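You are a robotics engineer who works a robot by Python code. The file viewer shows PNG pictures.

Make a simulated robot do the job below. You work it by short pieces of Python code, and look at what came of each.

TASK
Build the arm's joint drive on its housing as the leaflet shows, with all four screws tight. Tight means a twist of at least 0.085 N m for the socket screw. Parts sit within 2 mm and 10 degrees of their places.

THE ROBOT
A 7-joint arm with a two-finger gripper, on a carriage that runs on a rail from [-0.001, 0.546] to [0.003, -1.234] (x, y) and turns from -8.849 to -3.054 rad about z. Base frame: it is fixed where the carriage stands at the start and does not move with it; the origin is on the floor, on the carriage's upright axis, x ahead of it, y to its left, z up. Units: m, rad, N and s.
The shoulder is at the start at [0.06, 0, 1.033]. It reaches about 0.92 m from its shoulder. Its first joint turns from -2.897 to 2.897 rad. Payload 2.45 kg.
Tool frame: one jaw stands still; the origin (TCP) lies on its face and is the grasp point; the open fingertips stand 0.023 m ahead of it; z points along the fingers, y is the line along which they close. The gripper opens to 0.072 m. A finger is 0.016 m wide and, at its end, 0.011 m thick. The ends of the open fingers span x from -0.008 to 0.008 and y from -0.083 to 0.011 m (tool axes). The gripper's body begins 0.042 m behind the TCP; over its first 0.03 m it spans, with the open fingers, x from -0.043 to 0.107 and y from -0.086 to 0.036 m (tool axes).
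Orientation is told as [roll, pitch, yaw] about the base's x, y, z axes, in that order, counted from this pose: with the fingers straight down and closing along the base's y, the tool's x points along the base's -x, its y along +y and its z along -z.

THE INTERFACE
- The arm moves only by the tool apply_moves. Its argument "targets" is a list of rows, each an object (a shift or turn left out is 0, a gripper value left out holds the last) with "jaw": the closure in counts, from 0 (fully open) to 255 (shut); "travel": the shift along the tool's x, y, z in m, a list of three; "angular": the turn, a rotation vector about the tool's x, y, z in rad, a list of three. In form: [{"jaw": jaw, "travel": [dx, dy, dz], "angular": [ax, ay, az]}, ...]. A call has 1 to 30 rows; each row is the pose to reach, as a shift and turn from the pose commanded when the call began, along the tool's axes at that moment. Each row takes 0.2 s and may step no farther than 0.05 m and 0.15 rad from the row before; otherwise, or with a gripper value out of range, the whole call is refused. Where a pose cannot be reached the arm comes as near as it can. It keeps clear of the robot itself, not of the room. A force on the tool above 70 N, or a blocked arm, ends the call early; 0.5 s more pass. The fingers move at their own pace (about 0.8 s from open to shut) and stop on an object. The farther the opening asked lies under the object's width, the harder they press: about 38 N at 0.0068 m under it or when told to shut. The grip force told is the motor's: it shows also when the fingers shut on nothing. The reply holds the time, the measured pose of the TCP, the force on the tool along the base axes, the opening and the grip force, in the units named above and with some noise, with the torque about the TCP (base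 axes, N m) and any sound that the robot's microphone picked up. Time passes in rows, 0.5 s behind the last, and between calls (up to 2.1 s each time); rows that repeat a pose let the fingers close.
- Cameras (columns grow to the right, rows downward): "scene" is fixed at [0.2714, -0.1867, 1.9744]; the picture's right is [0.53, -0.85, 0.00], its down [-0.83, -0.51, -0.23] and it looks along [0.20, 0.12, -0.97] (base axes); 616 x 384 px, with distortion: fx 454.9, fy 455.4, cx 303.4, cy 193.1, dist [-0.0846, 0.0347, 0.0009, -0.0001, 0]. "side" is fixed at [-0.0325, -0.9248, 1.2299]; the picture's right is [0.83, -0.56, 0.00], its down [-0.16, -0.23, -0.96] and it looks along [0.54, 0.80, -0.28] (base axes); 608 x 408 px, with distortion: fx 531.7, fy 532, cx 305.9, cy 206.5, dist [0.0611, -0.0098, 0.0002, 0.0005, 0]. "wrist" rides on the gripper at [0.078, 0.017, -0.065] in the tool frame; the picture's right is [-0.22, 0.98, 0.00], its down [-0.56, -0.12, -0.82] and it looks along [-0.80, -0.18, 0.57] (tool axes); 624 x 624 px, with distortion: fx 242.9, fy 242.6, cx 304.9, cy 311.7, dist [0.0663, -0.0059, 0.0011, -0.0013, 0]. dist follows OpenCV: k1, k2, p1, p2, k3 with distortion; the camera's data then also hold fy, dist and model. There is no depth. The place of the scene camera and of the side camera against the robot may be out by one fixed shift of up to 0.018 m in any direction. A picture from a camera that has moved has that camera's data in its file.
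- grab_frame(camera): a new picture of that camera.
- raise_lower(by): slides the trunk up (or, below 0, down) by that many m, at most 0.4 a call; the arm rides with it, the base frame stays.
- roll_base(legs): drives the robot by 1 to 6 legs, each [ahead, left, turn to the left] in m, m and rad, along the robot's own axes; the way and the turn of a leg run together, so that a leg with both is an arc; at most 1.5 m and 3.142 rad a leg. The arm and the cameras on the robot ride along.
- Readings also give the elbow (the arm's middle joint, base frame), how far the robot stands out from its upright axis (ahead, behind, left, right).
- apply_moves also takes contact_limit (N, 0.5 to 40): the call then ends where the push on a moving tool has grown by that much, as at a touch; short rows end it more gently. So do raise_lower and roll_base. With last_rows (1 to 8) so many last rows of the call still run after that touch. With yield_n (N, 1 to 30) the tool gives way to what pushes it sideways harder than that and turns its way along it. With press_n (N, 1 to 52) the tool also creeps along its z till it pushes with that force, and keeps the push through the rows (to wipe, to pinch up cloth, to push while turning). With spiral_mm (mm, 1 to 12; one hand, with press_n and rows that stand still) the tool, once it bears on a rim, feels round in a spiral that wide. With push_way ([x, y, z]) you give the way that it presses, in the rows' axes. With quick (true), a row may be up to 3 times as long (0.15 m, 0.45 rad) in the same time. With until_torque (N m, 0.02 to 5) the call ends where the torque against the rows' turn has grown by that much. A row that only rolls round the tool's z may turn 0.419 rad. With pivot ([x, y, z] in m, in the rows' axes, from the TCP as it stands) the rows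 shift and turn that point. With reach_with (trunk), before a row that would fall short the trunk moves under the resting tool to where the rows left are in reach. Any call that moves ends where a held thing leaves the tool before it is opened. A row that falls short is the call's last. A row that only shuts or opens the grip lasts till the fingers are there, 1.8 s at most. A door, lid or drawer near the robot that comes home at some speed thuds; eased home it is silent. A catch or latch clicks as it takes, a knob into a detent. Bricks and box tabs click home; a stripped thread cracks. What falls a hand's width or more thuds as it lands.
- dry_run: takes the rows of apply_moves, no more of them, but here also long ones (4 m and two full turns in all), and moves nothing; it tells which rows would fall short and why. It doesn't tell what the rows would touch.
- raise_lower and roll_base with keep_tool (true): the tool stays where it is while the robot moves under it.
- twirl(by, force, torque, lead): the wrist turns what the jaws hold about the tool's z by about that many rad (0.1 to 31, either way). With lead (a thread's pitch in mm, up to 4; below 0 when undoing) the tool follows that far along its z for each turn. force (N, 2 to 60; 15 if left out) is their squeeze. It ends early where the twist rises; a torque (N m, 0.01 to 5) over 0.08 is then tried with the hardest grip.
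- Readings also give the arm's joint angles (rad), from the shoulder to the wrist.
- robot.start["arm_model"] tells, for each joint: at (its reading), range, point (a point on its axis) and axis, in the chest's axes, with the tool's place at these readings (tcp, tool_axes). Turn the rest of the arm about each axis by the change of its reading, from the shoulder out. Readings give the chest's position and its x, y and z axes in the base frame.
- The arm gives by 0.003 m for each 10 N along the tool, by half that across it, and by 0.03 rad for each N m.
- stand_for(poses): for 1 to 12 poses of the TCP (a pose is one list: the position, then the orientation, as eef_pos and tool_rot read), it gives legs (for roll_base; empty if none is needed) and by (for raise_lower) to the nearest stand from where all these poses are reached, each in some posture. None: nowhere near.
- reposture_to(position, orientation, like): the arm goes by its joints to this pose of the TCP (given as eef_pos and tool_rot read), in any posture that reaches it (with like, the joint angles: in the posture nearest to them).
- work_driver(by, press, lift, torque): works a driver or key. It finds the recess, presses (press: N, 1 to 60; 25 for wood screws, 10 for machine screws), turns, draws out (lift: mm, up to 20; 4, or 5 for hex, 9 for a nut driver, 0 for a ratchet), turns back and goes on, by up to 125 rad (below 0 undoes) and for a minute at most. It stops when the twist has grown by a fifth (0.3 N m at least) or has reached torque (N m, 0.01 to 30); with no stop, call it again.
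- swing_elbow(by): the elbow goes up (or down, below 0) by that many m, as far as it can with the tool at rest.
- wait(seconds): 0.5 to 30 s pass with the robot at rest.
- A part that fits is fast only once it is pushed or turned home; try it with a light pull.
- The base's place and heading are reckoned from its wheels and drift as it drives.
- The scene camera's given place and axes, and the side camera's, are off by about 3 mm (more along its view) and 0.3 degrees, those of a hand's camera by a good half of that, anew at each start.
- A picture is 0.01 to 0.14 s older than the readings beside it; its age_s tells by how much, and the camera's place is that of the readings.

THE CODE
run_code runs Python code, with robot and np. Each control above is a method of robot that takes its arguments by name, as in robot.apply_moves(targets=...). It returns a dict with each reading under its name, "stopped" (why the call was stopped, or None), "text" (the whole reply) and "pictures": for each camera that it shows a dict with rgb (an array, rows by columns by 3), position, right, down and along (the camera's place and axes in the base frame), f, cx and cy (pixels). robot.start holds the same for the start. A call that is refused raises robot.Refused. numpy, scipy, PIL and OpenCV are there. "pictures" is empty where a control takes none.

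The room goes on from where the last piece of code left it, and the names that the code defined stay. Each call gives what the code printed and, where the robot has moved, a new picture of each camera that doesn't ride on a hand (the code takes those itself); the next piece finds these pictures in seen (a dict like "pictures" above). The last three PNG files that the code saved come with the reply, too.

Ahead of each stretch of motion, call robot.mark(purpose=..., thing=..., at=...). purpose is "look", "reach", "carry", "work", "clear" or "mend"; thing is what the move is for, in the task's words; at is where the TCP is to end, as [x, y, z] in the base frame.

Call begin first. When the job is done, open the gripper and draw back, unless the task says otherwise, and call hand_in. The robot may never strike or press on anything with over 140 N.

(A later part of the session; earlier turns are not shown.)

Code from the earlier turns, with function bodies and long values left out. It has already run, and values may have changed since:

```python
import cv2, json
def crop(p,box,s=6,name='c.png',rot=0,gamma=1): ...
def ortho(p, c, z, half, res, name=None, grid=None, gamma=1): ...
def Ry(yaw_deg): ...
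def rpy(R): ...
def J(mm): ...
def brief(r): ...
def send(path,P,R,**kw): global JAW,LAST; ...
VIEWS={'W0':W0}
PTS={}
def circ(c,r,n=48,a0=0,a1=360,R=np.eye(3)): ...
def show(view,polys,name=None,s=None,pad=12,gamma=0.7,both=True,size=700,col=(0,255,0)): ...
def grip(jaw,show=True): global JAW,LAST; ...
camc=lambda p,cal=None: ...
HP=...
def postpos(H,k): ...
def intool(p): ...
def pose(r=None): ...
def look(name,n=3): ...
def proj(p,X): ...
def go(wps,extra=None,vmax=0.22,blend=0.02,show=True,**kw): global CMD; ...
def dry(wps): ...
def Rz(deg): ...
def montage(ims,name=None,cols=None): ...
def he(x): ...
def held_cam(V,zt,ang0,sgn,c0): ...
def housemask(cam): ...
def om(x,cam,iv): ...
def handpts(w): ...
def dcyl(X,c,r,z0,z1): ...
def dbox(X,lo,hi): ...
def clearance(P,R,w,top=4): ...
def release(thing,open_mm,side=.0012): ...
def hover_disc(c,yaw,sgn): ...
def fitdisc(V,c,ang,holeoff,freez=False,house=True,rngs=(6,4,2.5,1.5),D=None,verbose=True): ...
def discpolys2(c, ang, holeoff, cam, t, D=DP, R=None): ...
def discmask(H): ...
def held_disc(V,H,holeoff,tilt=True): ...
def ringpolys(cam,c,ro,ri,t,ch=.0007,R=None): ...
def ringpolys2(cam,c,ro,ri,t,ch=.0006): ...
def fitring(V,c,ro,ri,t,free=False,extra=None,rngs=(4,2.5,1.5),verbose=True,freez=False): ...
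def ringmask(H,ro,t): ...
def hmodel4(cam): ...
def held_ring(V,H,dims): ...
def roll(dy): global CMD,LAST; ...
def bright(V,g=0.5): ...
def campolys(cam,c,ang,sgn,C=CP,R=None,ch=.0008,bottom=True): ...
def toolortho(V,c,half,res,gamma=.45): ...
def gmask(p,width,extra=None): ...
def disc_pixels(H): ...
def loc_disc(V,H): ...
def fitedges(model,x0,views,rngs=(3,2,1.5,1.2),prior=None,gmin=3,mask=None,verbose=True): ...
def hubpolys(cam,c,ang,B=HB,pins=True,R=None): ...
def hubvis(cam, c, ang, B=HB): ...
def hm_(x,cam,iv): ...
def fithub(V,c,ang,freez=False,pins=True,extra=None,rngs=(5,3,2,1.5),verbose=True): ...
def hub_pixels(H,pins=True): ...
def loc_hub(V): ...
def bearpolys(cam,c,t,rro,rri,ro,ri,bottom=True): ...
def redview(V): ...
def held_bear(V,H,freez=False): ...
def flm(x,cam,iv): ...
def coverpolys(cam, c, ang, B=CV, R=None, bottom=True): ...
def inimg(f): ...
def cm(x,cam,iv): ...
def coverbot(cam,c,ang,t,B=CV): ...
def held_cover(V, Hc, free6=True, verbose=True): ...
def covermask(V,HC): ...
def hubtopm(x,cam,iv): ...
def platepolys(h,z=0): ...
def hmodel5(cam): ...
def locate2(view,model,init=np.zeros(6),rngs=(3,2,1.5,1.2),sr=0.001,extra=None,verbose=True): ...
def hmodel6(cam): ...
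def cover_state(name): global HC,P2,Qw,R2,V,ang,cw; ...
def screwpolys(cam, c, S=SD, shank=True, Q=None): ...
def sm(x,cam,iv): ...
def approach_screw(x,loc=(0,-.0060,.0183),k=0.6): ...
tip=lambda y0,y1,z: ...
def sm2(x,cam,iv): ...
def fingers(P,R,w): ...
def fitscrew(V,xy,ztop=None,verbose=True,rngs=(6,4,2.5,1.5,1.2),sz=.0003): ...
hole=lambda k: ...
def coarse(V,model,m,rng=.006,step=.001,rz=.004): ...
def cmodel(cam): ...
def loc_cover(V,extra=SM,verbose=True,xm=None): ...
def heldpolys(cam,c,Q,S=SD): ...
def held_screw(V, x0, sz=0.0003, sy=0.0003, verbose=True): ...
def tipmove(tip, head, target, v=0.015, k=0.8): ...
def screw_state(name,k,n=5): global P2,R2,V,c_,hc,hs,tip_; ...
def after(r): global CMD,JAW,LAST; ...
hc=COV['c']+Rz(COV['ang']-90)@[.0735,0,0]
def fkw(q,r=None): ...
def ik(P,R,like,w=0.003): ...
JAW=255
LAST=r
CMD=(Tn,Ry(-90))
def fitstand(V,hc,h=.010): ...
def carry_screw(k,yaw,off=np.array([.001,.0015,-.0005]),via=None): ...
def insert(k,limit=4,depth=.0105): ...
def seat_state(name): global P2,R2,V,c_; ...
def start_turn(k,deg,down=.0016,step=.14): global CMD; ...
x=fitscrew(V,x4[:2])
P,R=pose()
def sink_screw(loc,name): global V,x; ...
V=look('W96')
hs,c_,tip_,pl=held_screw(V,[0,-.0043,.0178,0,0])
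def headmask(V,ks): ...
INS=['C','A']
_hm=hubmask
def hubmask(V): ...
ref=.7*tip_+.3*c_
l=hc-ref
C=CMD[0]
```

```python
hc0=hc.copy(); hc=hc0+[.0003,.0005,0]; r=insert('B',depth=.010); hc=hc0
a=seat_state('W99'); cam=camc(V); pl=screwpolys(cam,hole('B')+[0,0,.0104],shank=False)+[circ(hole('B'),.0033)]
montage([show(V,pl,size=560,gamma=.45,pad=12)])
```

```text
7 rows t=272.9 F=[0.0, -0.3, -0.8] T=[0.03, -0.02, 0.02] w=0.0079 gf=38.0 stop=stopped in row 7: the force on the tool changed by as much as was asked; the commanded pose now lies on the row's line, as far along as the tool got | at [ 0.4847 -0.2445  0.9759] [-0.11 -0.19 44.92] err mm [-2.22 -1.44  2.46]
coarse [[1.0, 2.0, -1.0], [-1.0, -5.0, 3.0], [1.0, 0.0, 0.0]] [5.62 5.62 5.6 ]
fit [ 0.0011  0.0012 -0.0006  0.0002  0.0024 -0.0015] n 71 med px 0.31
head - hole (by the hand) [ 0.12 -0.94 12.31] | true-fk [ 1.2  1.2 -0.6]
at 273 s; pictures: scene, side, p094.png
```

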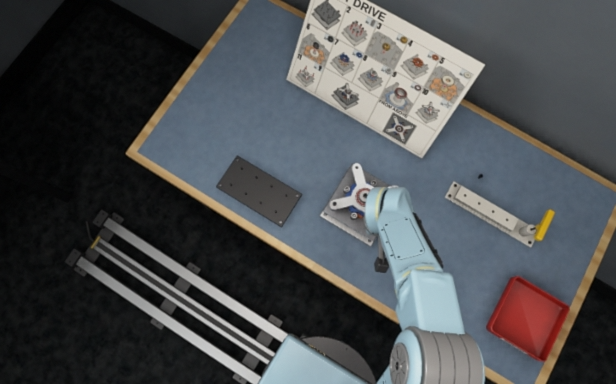

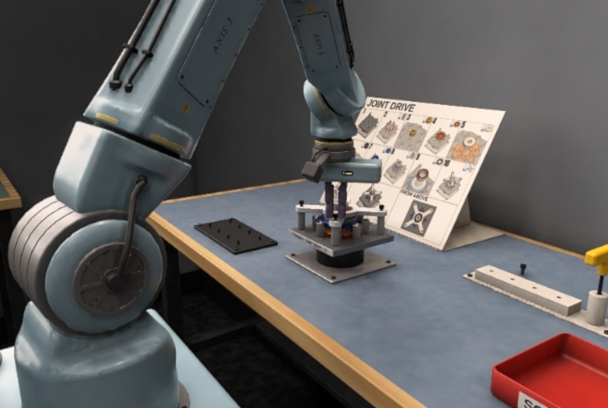

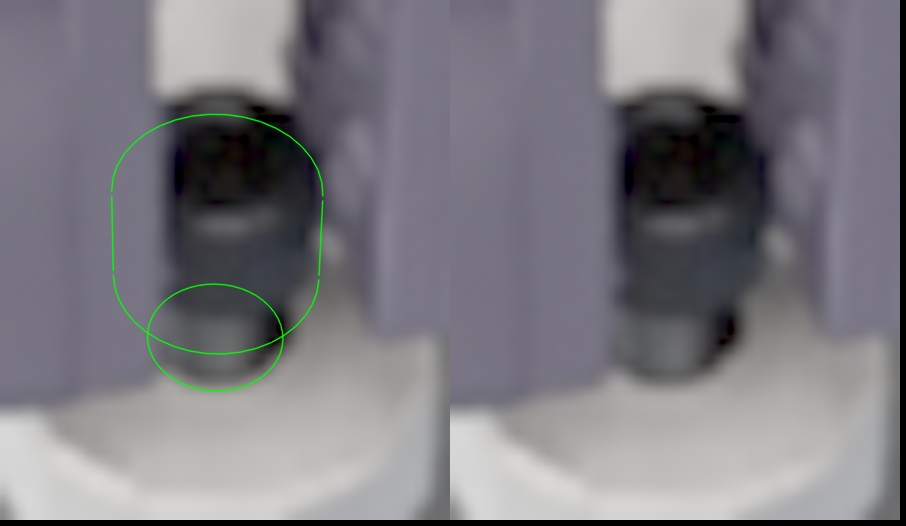

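```python
def start_turn(k,deg,press=3,step=.14):
    global CMD
    P,R=intool(V); C,Rc=CMD; arm=P-(postpos(HP,k)+c_)/2; arm[2]=0; n=int(np.ceil(np.radians(deg)/step))+1
    s=np.r_[0,np.cumsum(np.r_[.5,np.ones(n-2),.5])]/(n-1); l=(postpos(HP,k)-c_)/2; l[2]=0; path=[(C+l-[0,0,.001],Rc,JAW)]
    for u in s[1:]:
        Q=Rz(-deg*u); path.append((C+l+Q@arm-arm-[0,0,.001],Q@Rc,JAW))
    robot.mark(purpose='work',thing='socket screw',at=path[-1][0].round(4).tolist())
    r=send(path,C,Rc,until_torque=0.15,press_n=press); Pn,Rn=pose()
    CMD=(np.r_[path[-1][0][:2],Pn[2]-.001],path[-1][1]) if not r['stopped'] else (Pn,Rn)
    print(brief(r),Pn,rpy(Rn),r['joint angles'],r['elbow']); print(r['text'].split('chest axes')[1]); return r
r=start_turn('B',135)
a=seat_state('W100'); cam=camc(V); pl=screwpolys(cam,hole('B')+[0,0,.0104],shank=False)+[circ(hole('B'),.0033)]
montage([show(V,pl,size=560,gamma=.45,pad=12),show(V,cmodel(camc(V)),size=600,both=False)])
```

```text
t=277.0 F=[0.2, 5.6, 2.2] T=[0.12, 0.03, 0.0] w=0.0079 gf=37.1 stop=None [ 0.4918 -0.2456  0.9734] [  0.1416   0.2898 -89.7134] [-0.562, 0.492, -0.244, 1.934, -0.045, 0.852, 1.56] [0.2527, -0.3066, 1.3726]
: [[1.0, 0.004, 0.0001], [-0.004, 1.0, -0.0004], [-0.0001, 0.0004, 1.0]]
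coarse [[1.0, 1.0, 1.0], [1.0, 1.0, 0.0], [0.0, 2.0, 1.0]] [5.06 4.75 4.47]
fit [ 0.0013  0.0011  0.0002 -0.0032  0.0004 -0.0011] n 93 med px 0.28
head - hole (by the hand) [-0.2   0.53 10.6 ] | true-fk [1.3 1.1 0.2]
at 277 s; pictures: scene, side, p095.png
```

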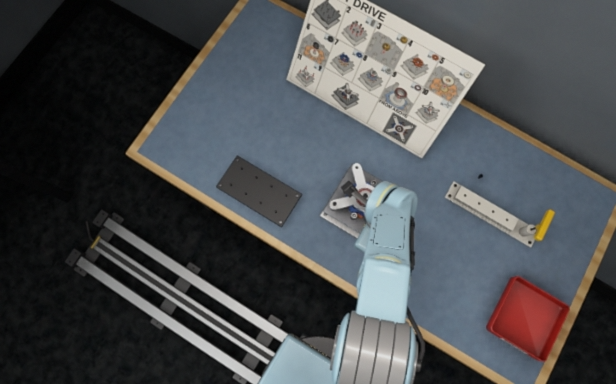

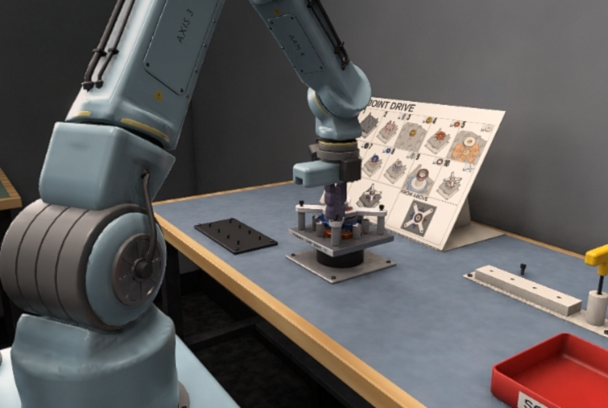

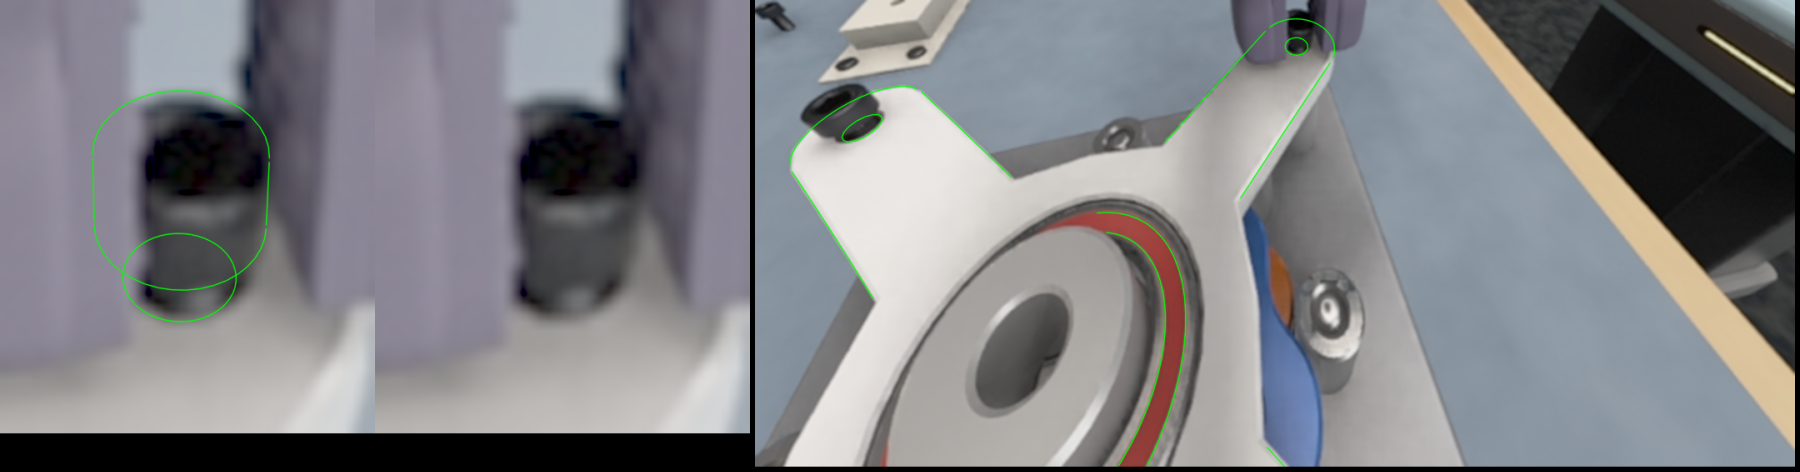

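```python
o=[]
for k in('W80','W81','W82','W93','W100'):
    q=fitscrew(VIEWS[k],[.770,-.421],ztop=.8603,verbose=False); o.append(q); print(k,q)
x1=np.median(o,0)-[.0012,.0012,-.001]
Th=x1-Ry(-90)@[0,-.0085,.032]; print(Th,clearance(Th-[0,0,.014],Ry(-90),.02))
C=CMD[0]; dry([(np.r_[C[:2],1.0],Ry(-90)),(np.r_[.62,-.38,1.0],Ry(-90)),(Th+[0,0,.03],Ry(-90)),(Th-[0,0,.016],Ry(-90))])
montage([show(VIEWS['W80'],screwpolys(camc(VIEWS['W80']),o[0]),size=400,gamma=.5,pad=10)])
```

```text
W80 [ 0.77   -0.4225  0.8603]
W81 [ 0.77   -0.4222  0.8603]
W82 [ 0.7691 -0.4236  0.8603]
W93 [ 0.7688 -0.4199  0.8603]
W100 [ 0.77   -0.4207  0.8603]
[ 0.7773 -0.4234  0.8933] [('leaflet', 'cam', 46.4), ('plate', 'body', 158.9), ('foot', 'body', 169.7), ('postC', 'body', 176.4)]
every row is in reach
at 277 s; pictures: scene, side, p096.png
```

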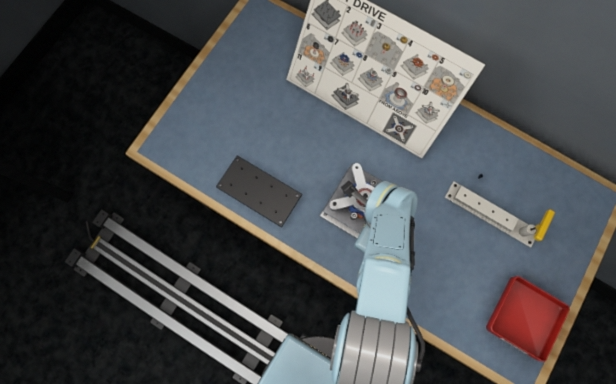

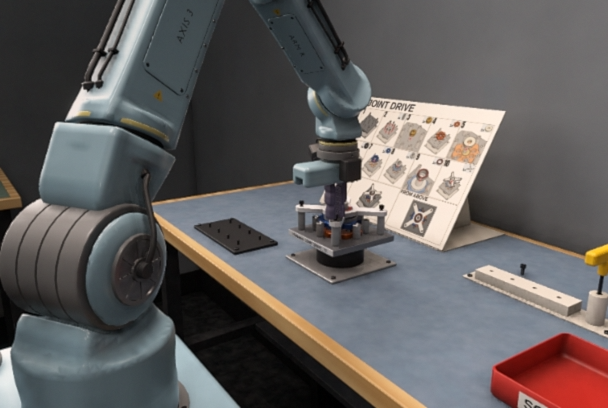

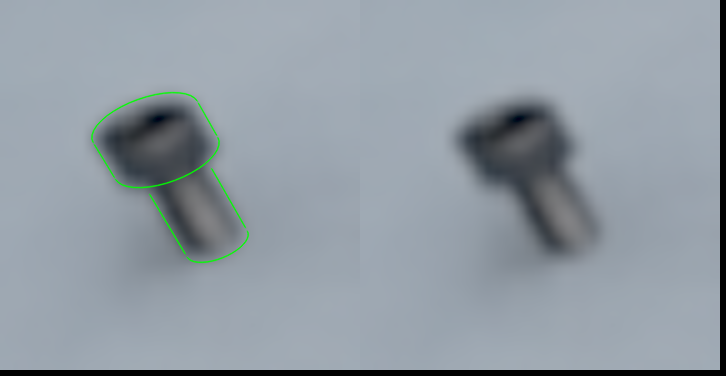

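```python
INS.append('B')
S=release('socket screw',20,side=.002)
robot.mark(purpose='reach',thing='socket screw',at=(Th-[.003,0,.013]).round(4).tolist())
r=go([{'p':S+[0,0,.002],'v':.03,'b':.001},{'p':np.r_[S[:2],0.998],'v':.10,'b':.01},{'p':np.r_[.62,-.345,0.998],'R':Ry(-90),'b':.05},{'p':Th+[0,0,.035],'b':.02},{'p':Th,'v':.04}])
V=look('W101'); P,R=pose()
for zt in(.8607,.862):
    x=fitscrew(V,x1[:2],ztop=zt); print('in tool',(R.T@(x-P)*1000).round(2),LAST['eef_pos'])
x=fitscrew(V,x1[:2],ztop=.8612)
montage([show(V,screwpolys(camc(V),x),size=500,gamma=.5,pad=25),crop(V,(0,0,624,624),1,None,rot=2)])
```

```text
17 rows t=281.8 F=[0.5, -0.1, 0.0] T=[0.01, -0.01, 0.01] w=0.0200 gf=0.0 stop=None | at [ 0.7747 -0.4266  0.8922] [ -0.18   0.1  -89.83] err mm [-2.62 -3.25 -1.06]
fit [ 0.7692 -0.4211  0.8606] n 114 med px 0.34
in tool [ 5.45 -5.3  31.67] [0.7759, -0.4256, 0.8932]
fit [ 0.7692 -0.4212  0.8619] n 98 med px 0.26
in tool [ 5.41 -5.37 30.29] [0.7759, -0.4256, 0.8932]
fit [ 0.7693 -0.4208  0.8611] n 114 med px 0.37
at 282 s; pictures: scene, side, p097.png
```

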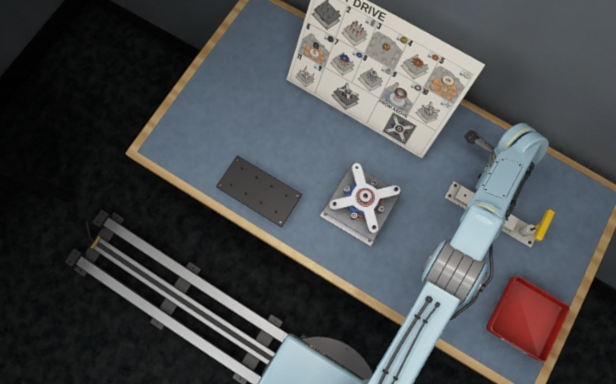

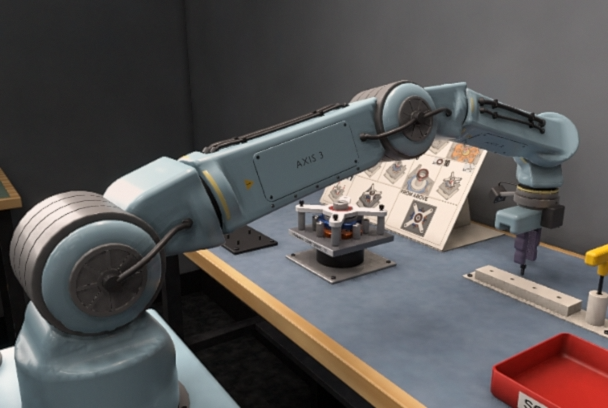

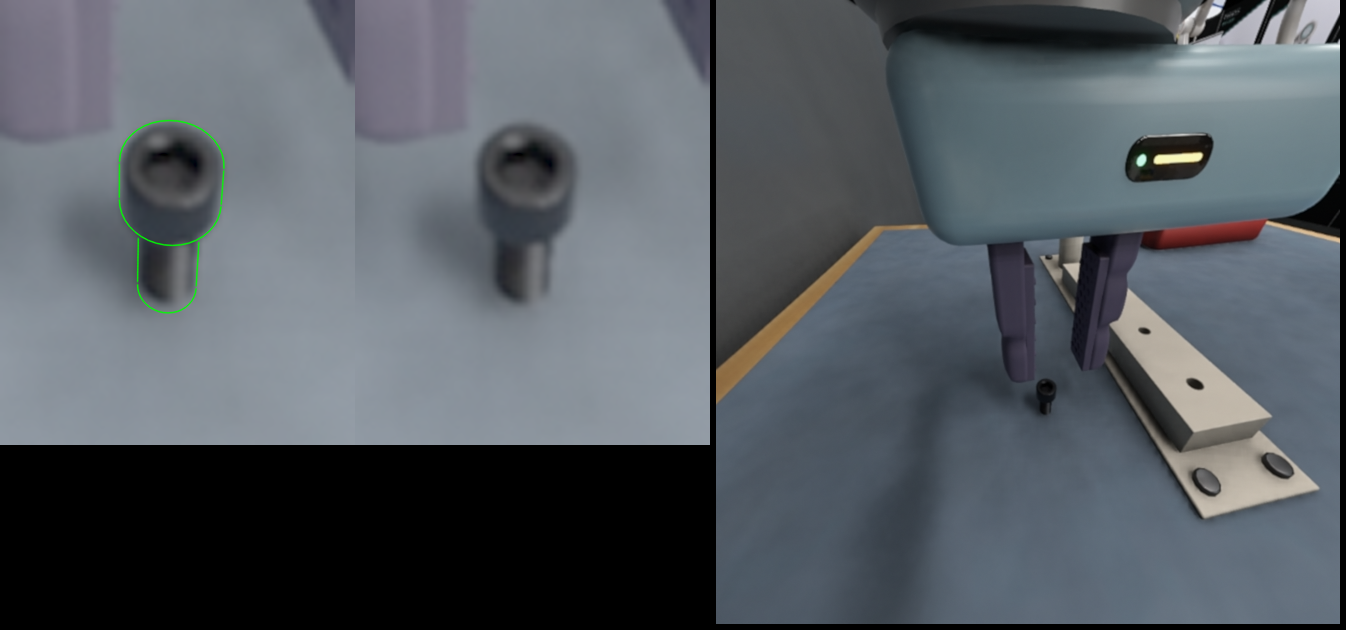

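```python
def barholes(V,idx,z=.8609):
    out=[]
    for i in idx:
        c=PTS['h1']+(PTS['h4']-PTS['h1'])*i/3
        q=fitedges(lambda x,cam,iv:[circ([x[0],x[1],z],x[2],24)],[c[0],c[1]-.001,.0033],[V],rngs=(8,5,3,2,1.5),verbose=False); out.append(q)
    return np.array(out)
for k,idx in(('W101',(0,1)),('W76',(2,3)),('W77b',(2,3))):
    q=barholes(VIEWS[k],idx); print(k,(q*1000).round(2),np.linalg.norm(q[0,:2]-q[1,:2])*1000,camc(VIEWS[k])['position'][2])
    if k=='W101': im=show(V,[circ([a,b_,.8609],r_) for a,b_,r_ in q],size=500)
montage([im])
```

```text
W101 [[ 701.43 -408.32    3.32]
 [ 701.48 -447.73    3.22]] 39.408528785403234 0.9553662567785612
W76 [[ 700.07 -489.03    3.37]
 [ 700.07 -528.72    3.28]] 39.6925462659382 0.9554234351983749
W77b [[ 699.7  -490.65    3.37]
 [ 699.68 -530.22    3.28]] 39.565126447634064 0.942358177682347
at 282 s; pictures: p098.png
```

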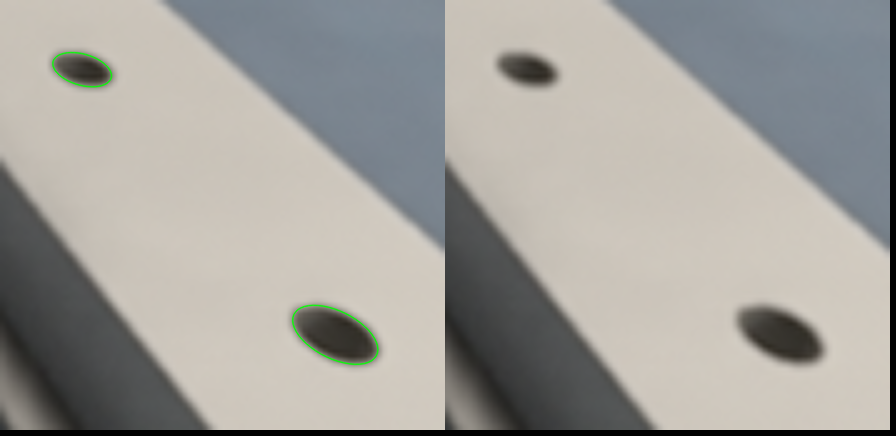

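```python
x=fitscrew(V,x[:2],ztop=.8604); loc=R.T@(x-P); print(loc*1000); C,Rc=CMD
l=np.array([loc[0],loc[1]+.0074,0])
r=go([{'p':C+Rc@(l+[0,0,.004]),'v':.015,'b':.001},{'p':C+Rc@(l+[0,0,loc[2]-.0195]),'v':.015}],contact_limit=4)
V=look('W102'); x=fitscrew(V,x[:2],ztop=.8604,rngs=(4,2.5,1.5,1.2)); P,R=pose(); loc=R.T@(x-P); print('in tool',(loc*1000).round(2),LAST['eef_pos'])
q=barholes(V,(0,1)); print(np.linalg.norm(q[0,:2]-q[1,:2])*1000)
montage([show(V,screwpolys(camc(V),x),size=500,gamma=.5,pad=25)])
```

```text
fit [ 0.7692 -0.4213  0.8603] n 114 med px 0.33
[ 5.2645 -5.3608 31.9654]
6 rows t=283.4 F=[0.1, 0.2, -0.3] T=[0.01, 0.02, 0.02] w=0.0200 gf=0.0 stop=None | at [ 0.7781 -0.4194  0.8816] [ -0.17   0.03 -89.76] err mm [-1.23 -1.28  0.76]
fit [ 0.7692 -0.4211  0.8603] n 115 med px 0.28
in tool [-1.66 -8.85 21.32] [0.7793, -0.4188, 0.8811]
39.63542152582903
at 283 s; pictures: scene, side, p099.png
```

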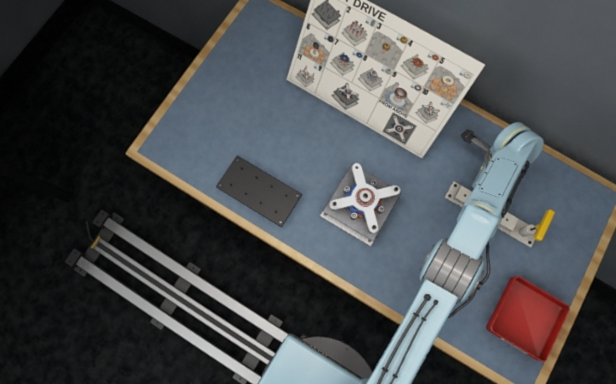

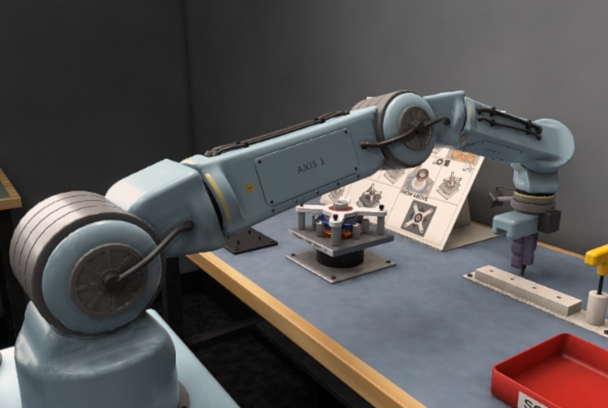

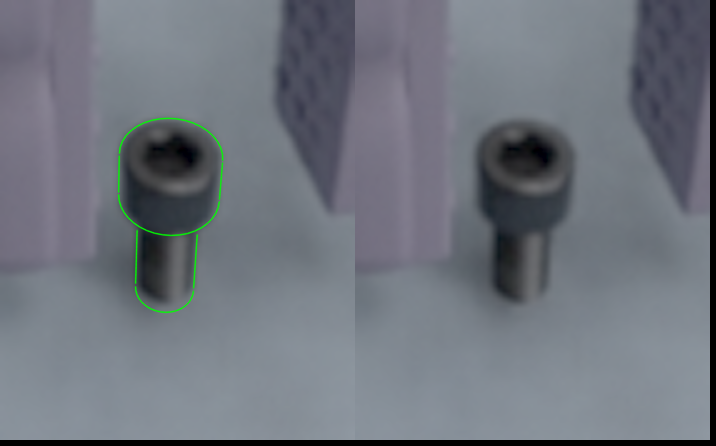

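```python
C,Rc=CMD
r=go([{'p':C+Rc@[-.0009,-.0036,.0028],'v':.008}],contact_limit=4)
V=look('W103'); x=fitscrew(V,x[:2],ztop=.8607,rngs=(4,2.5,1.5,1.2)); P,R=pose(); loc=R.T@(x-P); print('in tool',(loc*1000).round(2),LAST['eef_pos'])
q=barholes(V,(0,1)); print(np.linalg.norm(q[0,:2]-q[1,:2])*1000)
montage([show(V,screwpolys(camc(V),x),size=500,gamma=.5,pad=25)])
```

```text
3 rows t=284.4 F=[0.7, -0.8, -0.1] T=[-0.01, -0.02, -0.02] w=0.0200 gf=0.1 stop=None | at [ 0.7738 -0.421   0.8786] [ -0.16   0.06 -89.7 ] err mm [-1.91 -2.04  0.65]
fit [ 0.769  -0.4209  0.8607] n 83 med px 0.28
in tool [ 0.09 -4.74 18.01] [0.7753, -0.4197, 0.8778]
39.537676323051905
at 285 s; pictures: scene, side, p100.png
```

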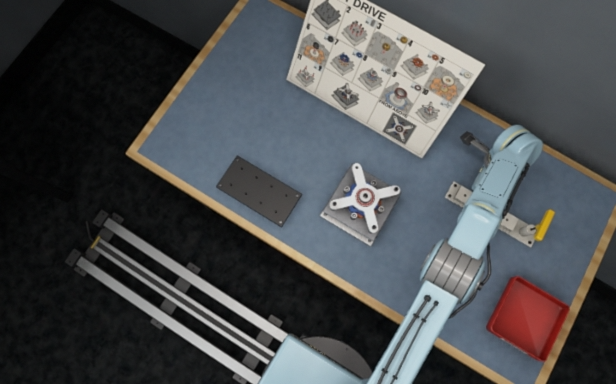

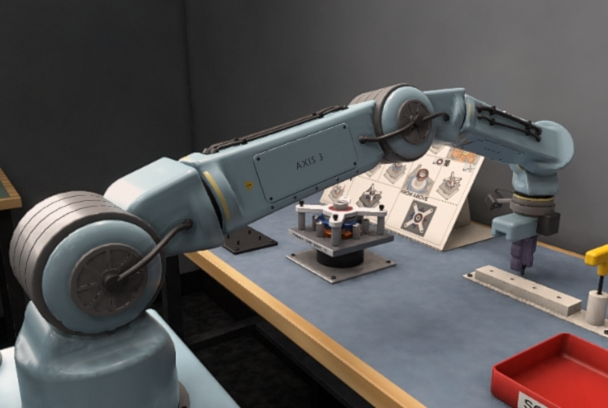

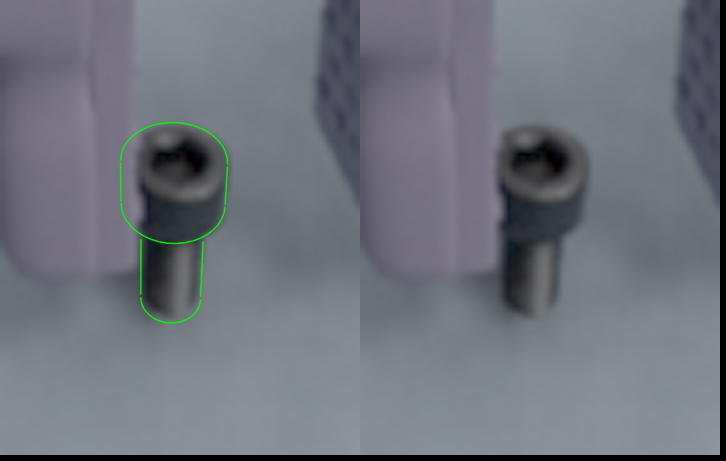

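```python
grip(255)
V=look('W104'); hs,c_,tip_,pl=held_screw(V,[0,-.0043,.0182,0,0]); print((hs[:3]*1000).round(2),np.degrees(hs[3:]).round(1))
assert 0.007<LAST['width']<0.0105 and abs(hs[4])<.09
r=carry_screw('D',45,off=np.array([.0008,.0008,-.0005]),via=[.69,-.34,1.005]); print(LAST['joint angles'],LAST['elbow'])
hs_free=hs.copy()
montage([screw_state('W105','D'),show(V,cmodel(camc(V)),size=600,both=False)])
```

```text
grip t=285.3 F=[-0.4, -0.1, -0.1] T=[0.01, -0.02, 0.01] w=0.0088 gf=37.6 stop=None
fit [ 0.0001 -0.0043  0.0182  0.0063  0.0129] n 79 med px 0.1
[ 0.12 -4.32 18.2 ] [0.4 0.7]
24 rows t=290.5 F=[0.2, -0.1, 1.1] T=[-0.01, -0.02, -0.02] w=0.0088 gf=38.1 stop=None | at [ 0.5882 -0.1395  0.9868] [-0.16 -0.05 44.9 ] err mm [-1.08 -0.37 -0.5 ]
[-0.309, 0.757, 0.304, 1.379, -0.581, 1.223, -0.459] [0.3487, -0.3129, 1.299]
coarse [[1.0, 1.0, 0.0], [2.0, 1.0, -2.0], [2.0, 1.0, -3.0]] [4.96 4.9  4.87]
fit [ 0.0014  0.0004  0.0002  0.0008  0.0003 -0.006 ] n 65 med px 0.1
fit [ 0.0001 -0.0043  0.0182  0.0021  0.0271] n 77 med px 0.14
in tool [ 0.1  -4.32 18.23] [0.1 1.6] | tip - hole [-0.81 -0.5   3.66] head - hole [-0.45 -0.84 23.65] | true-fk [1.3 0.4 0.2]
at 290 s; pictures: scene, side, p101.png
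```

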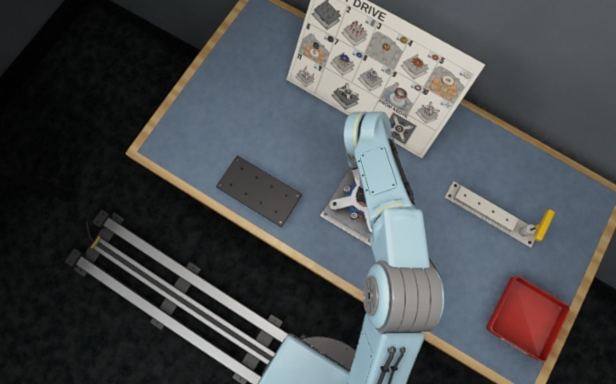

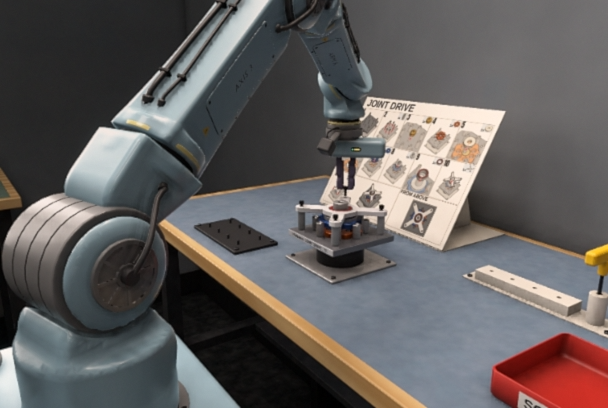

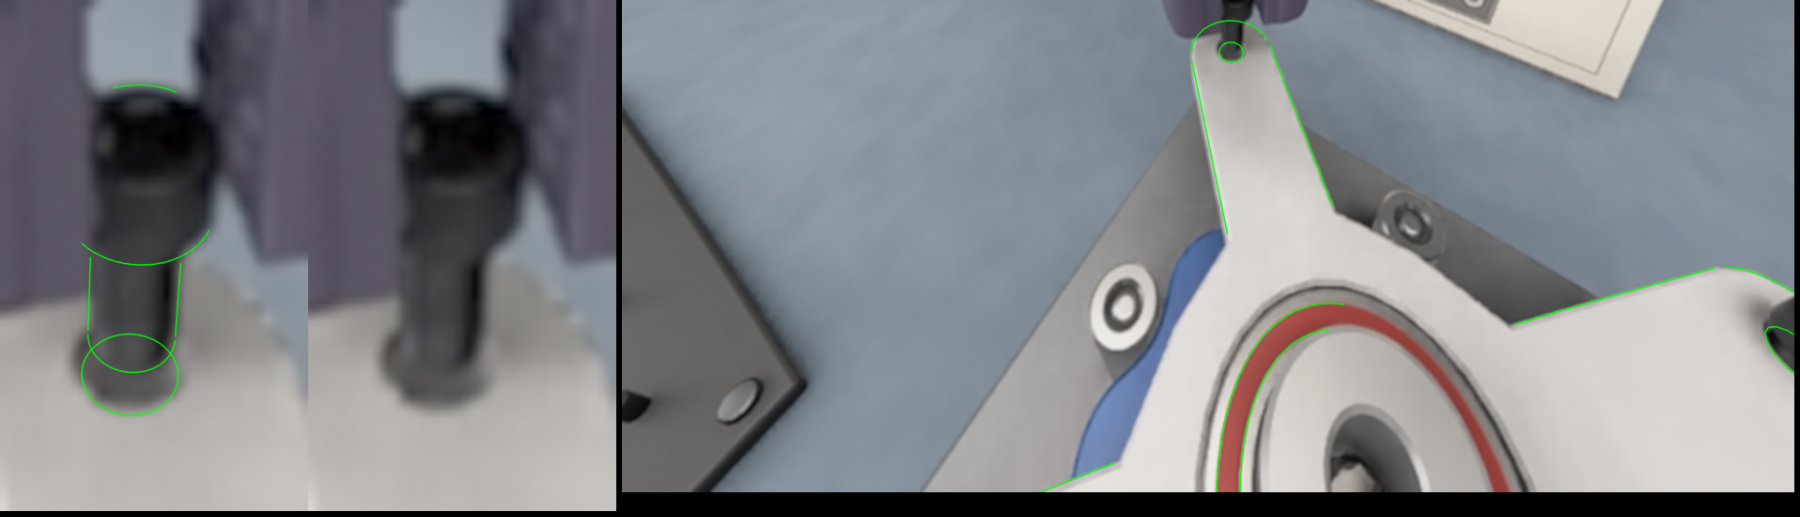

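```python
hs_free=hs.copy()
hc0=hc.copy(); hc=hc0+[.0007,.0007,0]; r=insert('D',depth=.0097); hc=hc0
a=seat_state('W106'); cam=camc(V); pl=screwpolys(cam,hole('D')+[0,0,.0104],shank=False)+[circ(hole('D'),.0033)]
montage([show(V,pl,size=560,gamma=.45,pad=12)])
```

```text
8 rows t=292.8 F=[-1.5, 1.9, 0.5] T=[0.0, 0.01, -0.05] w=0.0088 gf=38.4 stop=stopped in row 8: the force on the tool changed by as much as was asked; the commanded pose now lies on the row's line, as far along as the tool got | at [ 0.5888 -0.1402  0.9742] [-0.16  0.06 44.62] err mm [-1.86 -2.38  0.26]
coarse [[1.0, 2.0, 1.0], [1.0, 2.0, 0.0], [1.0, 2.0, 2.0]] [5.62 5.53 5.27]
fit [ 0.0009  0.0019  0.0007  0.      0.0001 -0.0008] n 59 med px 0.14
head - hole (by the hand) [-0.26 -0.07 11.58] | true-fk [0.9 1.9 0.7]
at 293 s; pictures: scene, side, p102.png
```

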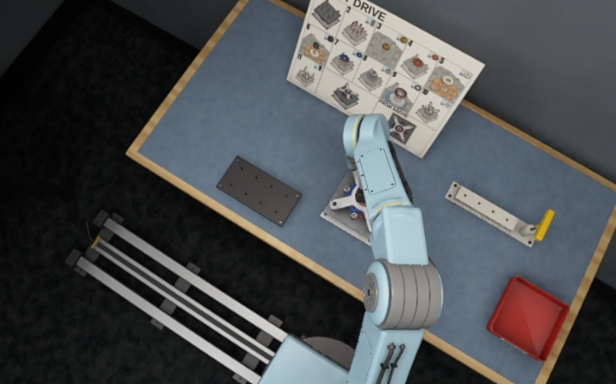

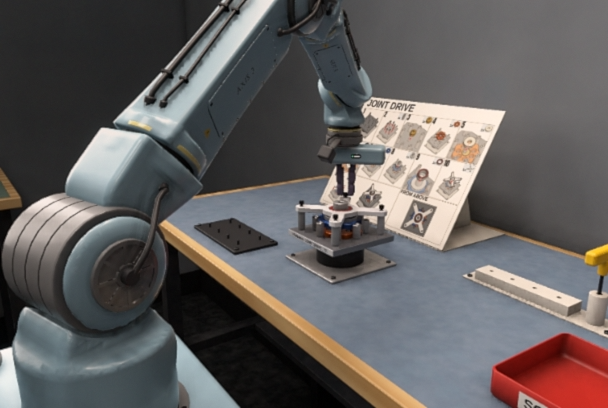

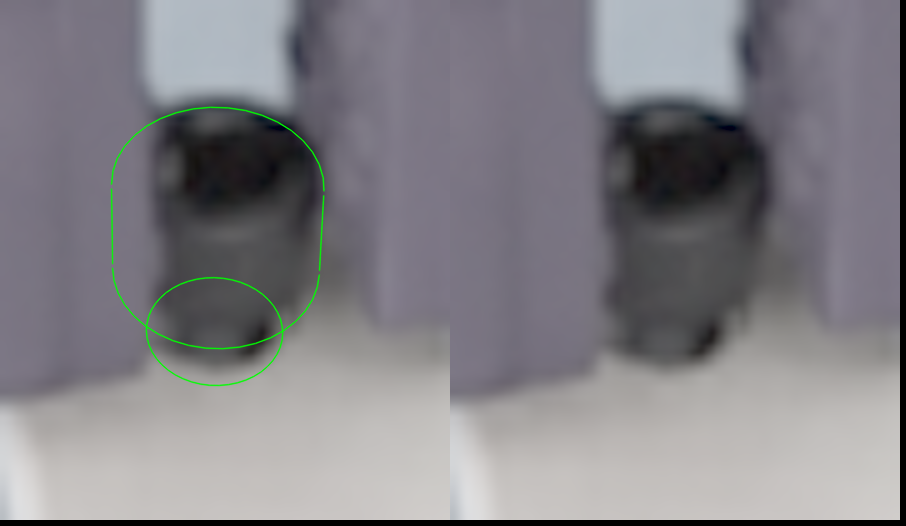

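```python
r=start_turn('D',135)
a=seat_state('W107'); cam=camc(V); pl=screwpolys(cam,hole('D')+[0,0,.0104],shank=False)+[circ(hole('D'),.0033)]
montage([show(V,pl,size=500,gamma=.45,pad=12),show(V,cmodel(camc(V)),size=500,both=False)])
kp=np.array([.7015,-.5831,.93]); ims=[]
for k,v in VIEWS.items():
    if 'fk' not in v: continue
    cam=camc(v); uv=proj(cam,np.array([kp]))[0]; dd=(kp-cam['position'])@cam['along']
    if dd>0 and 10<uv[0]<614 and 10<uv[1]<614 and not gmask(v,v['width'])[int(uv[1]),int(uv[0])]: print(k,uv.round(),np.linalg.norm(kp-cam['position']).round(3),cam['position'].round(3))
```

```text
t=297.0 F=[-2.3, 2.5, 3.0] T=[0.0, 0.02, -0.04] w=0.0088 gf=37.7 stop=None [ 0.5966 -0.143   0.9747] [ -0.085    0.2697 -89.9804] [-0.635, 0.785, -0.29, 1.361, -0.089, 1.21, 1.541] [0.3171, -0.2389, 1.2903]
: [[1.0, 0.0039, 0.0003], [-0.0039, 1.0, -0.0001], [-0.0003, 0.0001, 1.0]]
coarse [[2.0, 2.0, -1.0], [1.0, 1.0, -1.0], [6.0, 4.0, 2.0]] [5.95 5.93 5.92]
fit [ 0.0012  0.0018 -0.0009  0.0014 -0.0008  0.0027] n 95 med px 0.25
head - hole (by the hand) [ 0.4   0.32 10.47] | true-fk [ 1.2  1.8 -0.9]
Traceback (most recent call last):
  File "code163", line 8, in <module>
    if dd>0 and 10<uv[0]<614 and 10<uv[1]<614 and not gmask(v,v['width'])[int(uv[1]),int(uv[0])]: print(k,uv.round(),np.linalg.norm(kp-cam['position']).round(3),cam['position'].round(3))
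                                                              ~^^^^^^^^^
KeyError: 'width'
at 297 s; pictures: scene, side, p103.png
```

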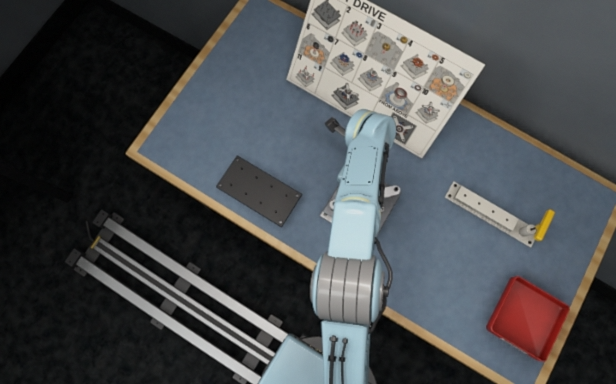

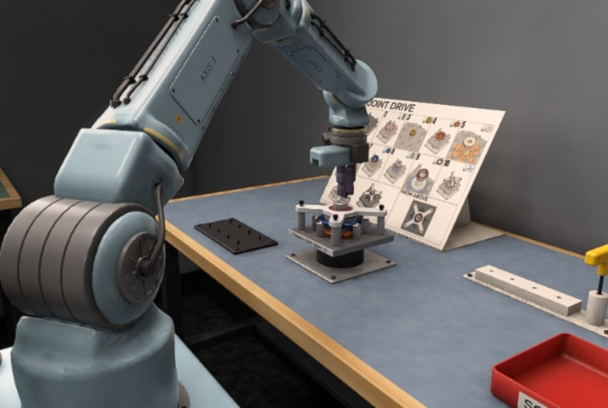

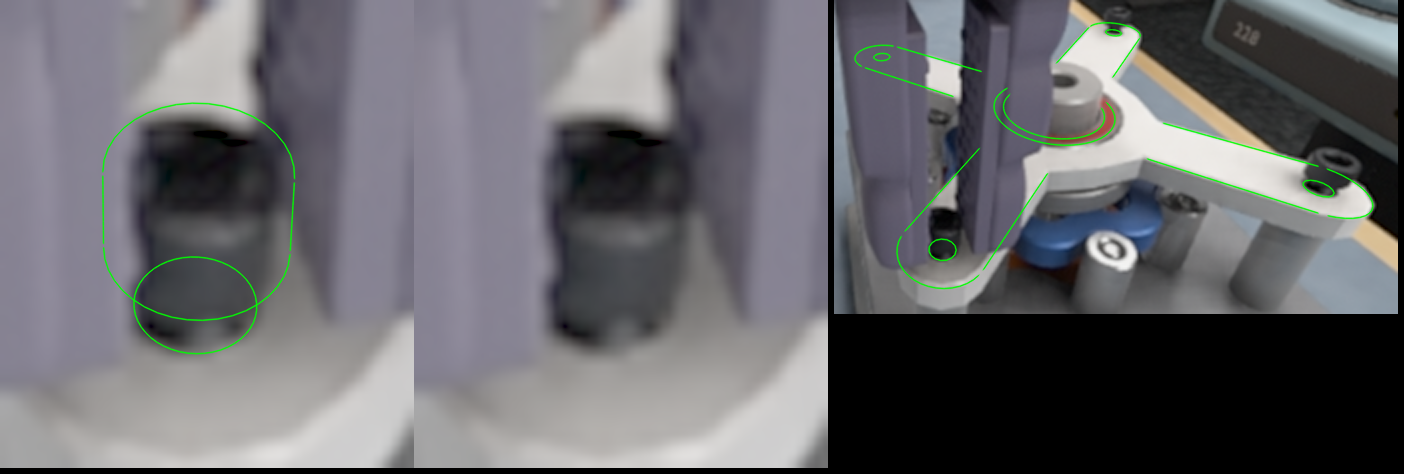

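```python
INS.append('D')
kp=np.array([.7015,-.5831,.93]); good=[]
for k,v in VIEWS.items():
    if 'fk' not in v or 'width' not in v: continue
    cam=camc(v); uv=proj(cam,np.array([kp]))[0]; dd=(kp-cam['position'])@cam['along']
    if dd>0 and 10<uv[0]<614 and 10<uv[1]<614 and not gmask(v,v['width'])[int(uv[1]),int(uv[0])] and np.linalg.norm(kp-cam['position'])<.45: print(k,uv.round(),np.linalg.norm(kp-cam['position']).round(3),cam['position'].round(3)); good.append(k)
def vortho(cam,c,u,half,res,grid=.01):
    # vertical plane through c along u; up = z
    a=np.arange(-half[0],half[0],res)+res/2; z=np.arange(half[1],-half[1],-res)-res/2; A,Z=np.meshgrid(a,z)
    X=np.array(c)+A[...,None]*np.array(u)+Z[...,None]*np.array([0,0,1.]); uv=proj(cam,X).astype(np.float32)
    im=np.clip(cv2.remap(cam['rgb'].astype(np.float32),uv[...,0],uv[...,1],cv2.INTER_CUBIC),0,255).astype(np.uint8).copy()
    for zz in np.arange(np.ceil((c[2]-half[1])/grid),(c[2]+half[1])/grid)*grid:
        v_=int(round((c[2]+half[1]-zz)/res-.5)); im[max(v_,0):v_+1]=im[max(v_,0):v_+1]*.6+np.array([0,100,0]); cv2.putText(im,'%.2f'%zz,(2,v_-2),0,.4,(255,0,0),1)
    for aa in np.arange(np.ceil(-half[0]/grid),half[0]/grid)*grid:
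        u_=int(round((aa+half[0])/res-.5)); im[:,max(u_,0):u_+1]=im[:,max(u_,0):u_+1]*.6+np.array([0,100,0]); cv2.putText(im,'%d'%round(aa*1000),(u_+2,12),0,.4,(255,0,0),1)
    return im
montage([vortho(camc(VIEWS[k]),[.7015,-.5831,.91],[1,0,0],(.06,.08),.00022) for k in('W87','W76','W80')])
montage([ortho(camc(VIEWS['S']),[.7015,-.5831],.955,.06,.0002,grid=.01),crop(VIEWS['W87'],(440,200,624,420),3,None,rot=2)])
```

```text
W10 [ 47. 396.] 0.446 [ 0.466 -0.218  1.029]
W76 [543. 436.] 0.211 [ 0.604 -0.398  0.955]
W77 [571. 464.] 0.21 [ 0.599 -0.4    0.942]
W77b [571. 464.] 0.21 [ 0.599 -0.4    0.942]
W78 [563. 465.] 0.212 [ 0.601 -0.397  0.942]
W79 [560. 463.] 0.212 [ 0.601 -0.396  0.943]
W81 [416. 385.] 0.443 [ 0.607 -0.167  1.051]
at 297 s; pictures: p104.png, p105.png
```

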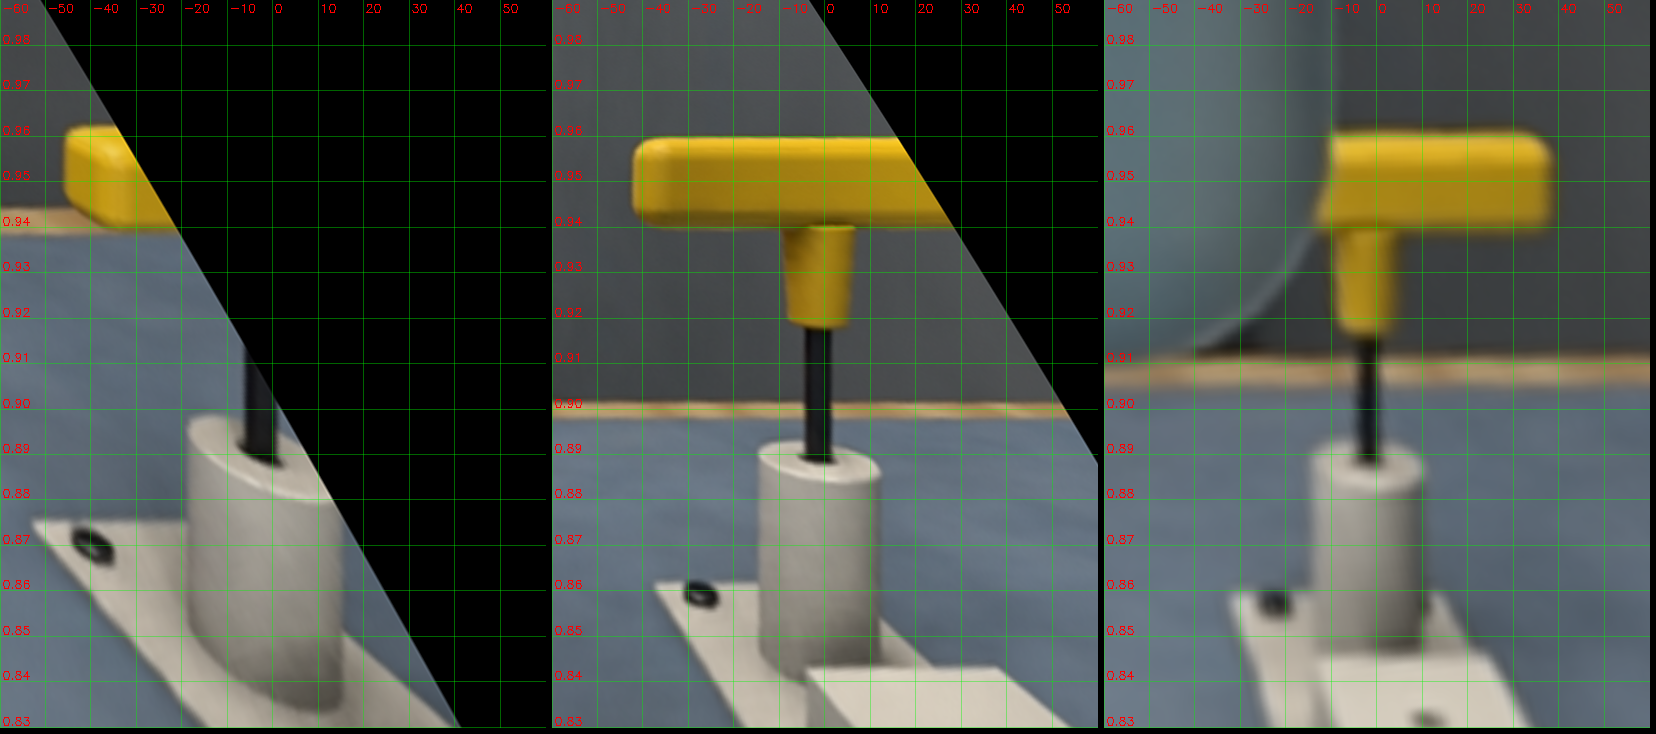

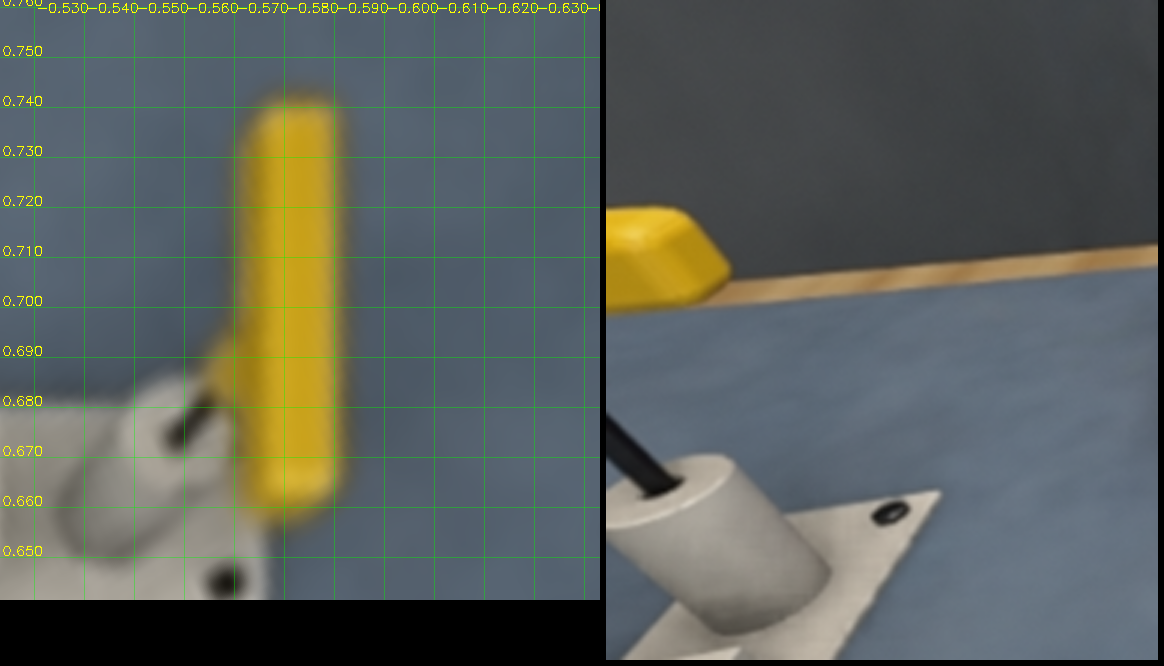

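```python
KC=np.array([.7000,-.5835,.9595])
Th=KC-Ry(0)@[0,-.0135,.032]+[.001,.001,0]; C=CMD[0]
dry([(np.r_[C[:2],1.005],Ry(-90)),(np.r_[.65,-.36,1.005],Ry(-45)),(Th,Ry(0)),(Th-[0,0,.04],Ry(0)),(Th+[0,0,.04],Ry(0))])
S=release('socket screw',20,side=.002)
robot.mark(purpose='reach',thing='hex key',at=(Th-[0,.005,.039]).round(4).tolist())
r=go([{'p':S+[0,0,.002],'v':.03,'b':.001},{'p':np.r_[S[:2],1.008],'v':.10,'b':.012},{'p':np.r_[Th[:2],1.008],'R':Ry(0),'jaw':J(30),'b':.01},{'p':Th,'v':.04}])
V=look('W108',4); print(LAST['joint angles'],LAST['eef_pos'])
montage([crop(V,(0,0,624,624),1,None,rot=2),ortho(camc(V),KC,.9585,.05,.00016,grid=.01)])
```

```text
every row is in reach
18 rows t=302.0 F=[-0.4, -0.4, 0.1] T=[-0.02, -0.02, -0.01] w=0.0296 gf=0.1 stop=None | at [ 0.6989 -0.5724  0.9898] [-0.07  0.18 -0.07] err mm [-2.07 -3.4  -1.7 ]
[0.264, 0.901, 0.059, 1.038, -0.461, 1.429, -0.613] [0.7011, -0.5707, 0.9905]
at 302 s; pictures: scene, side, p106.png
```

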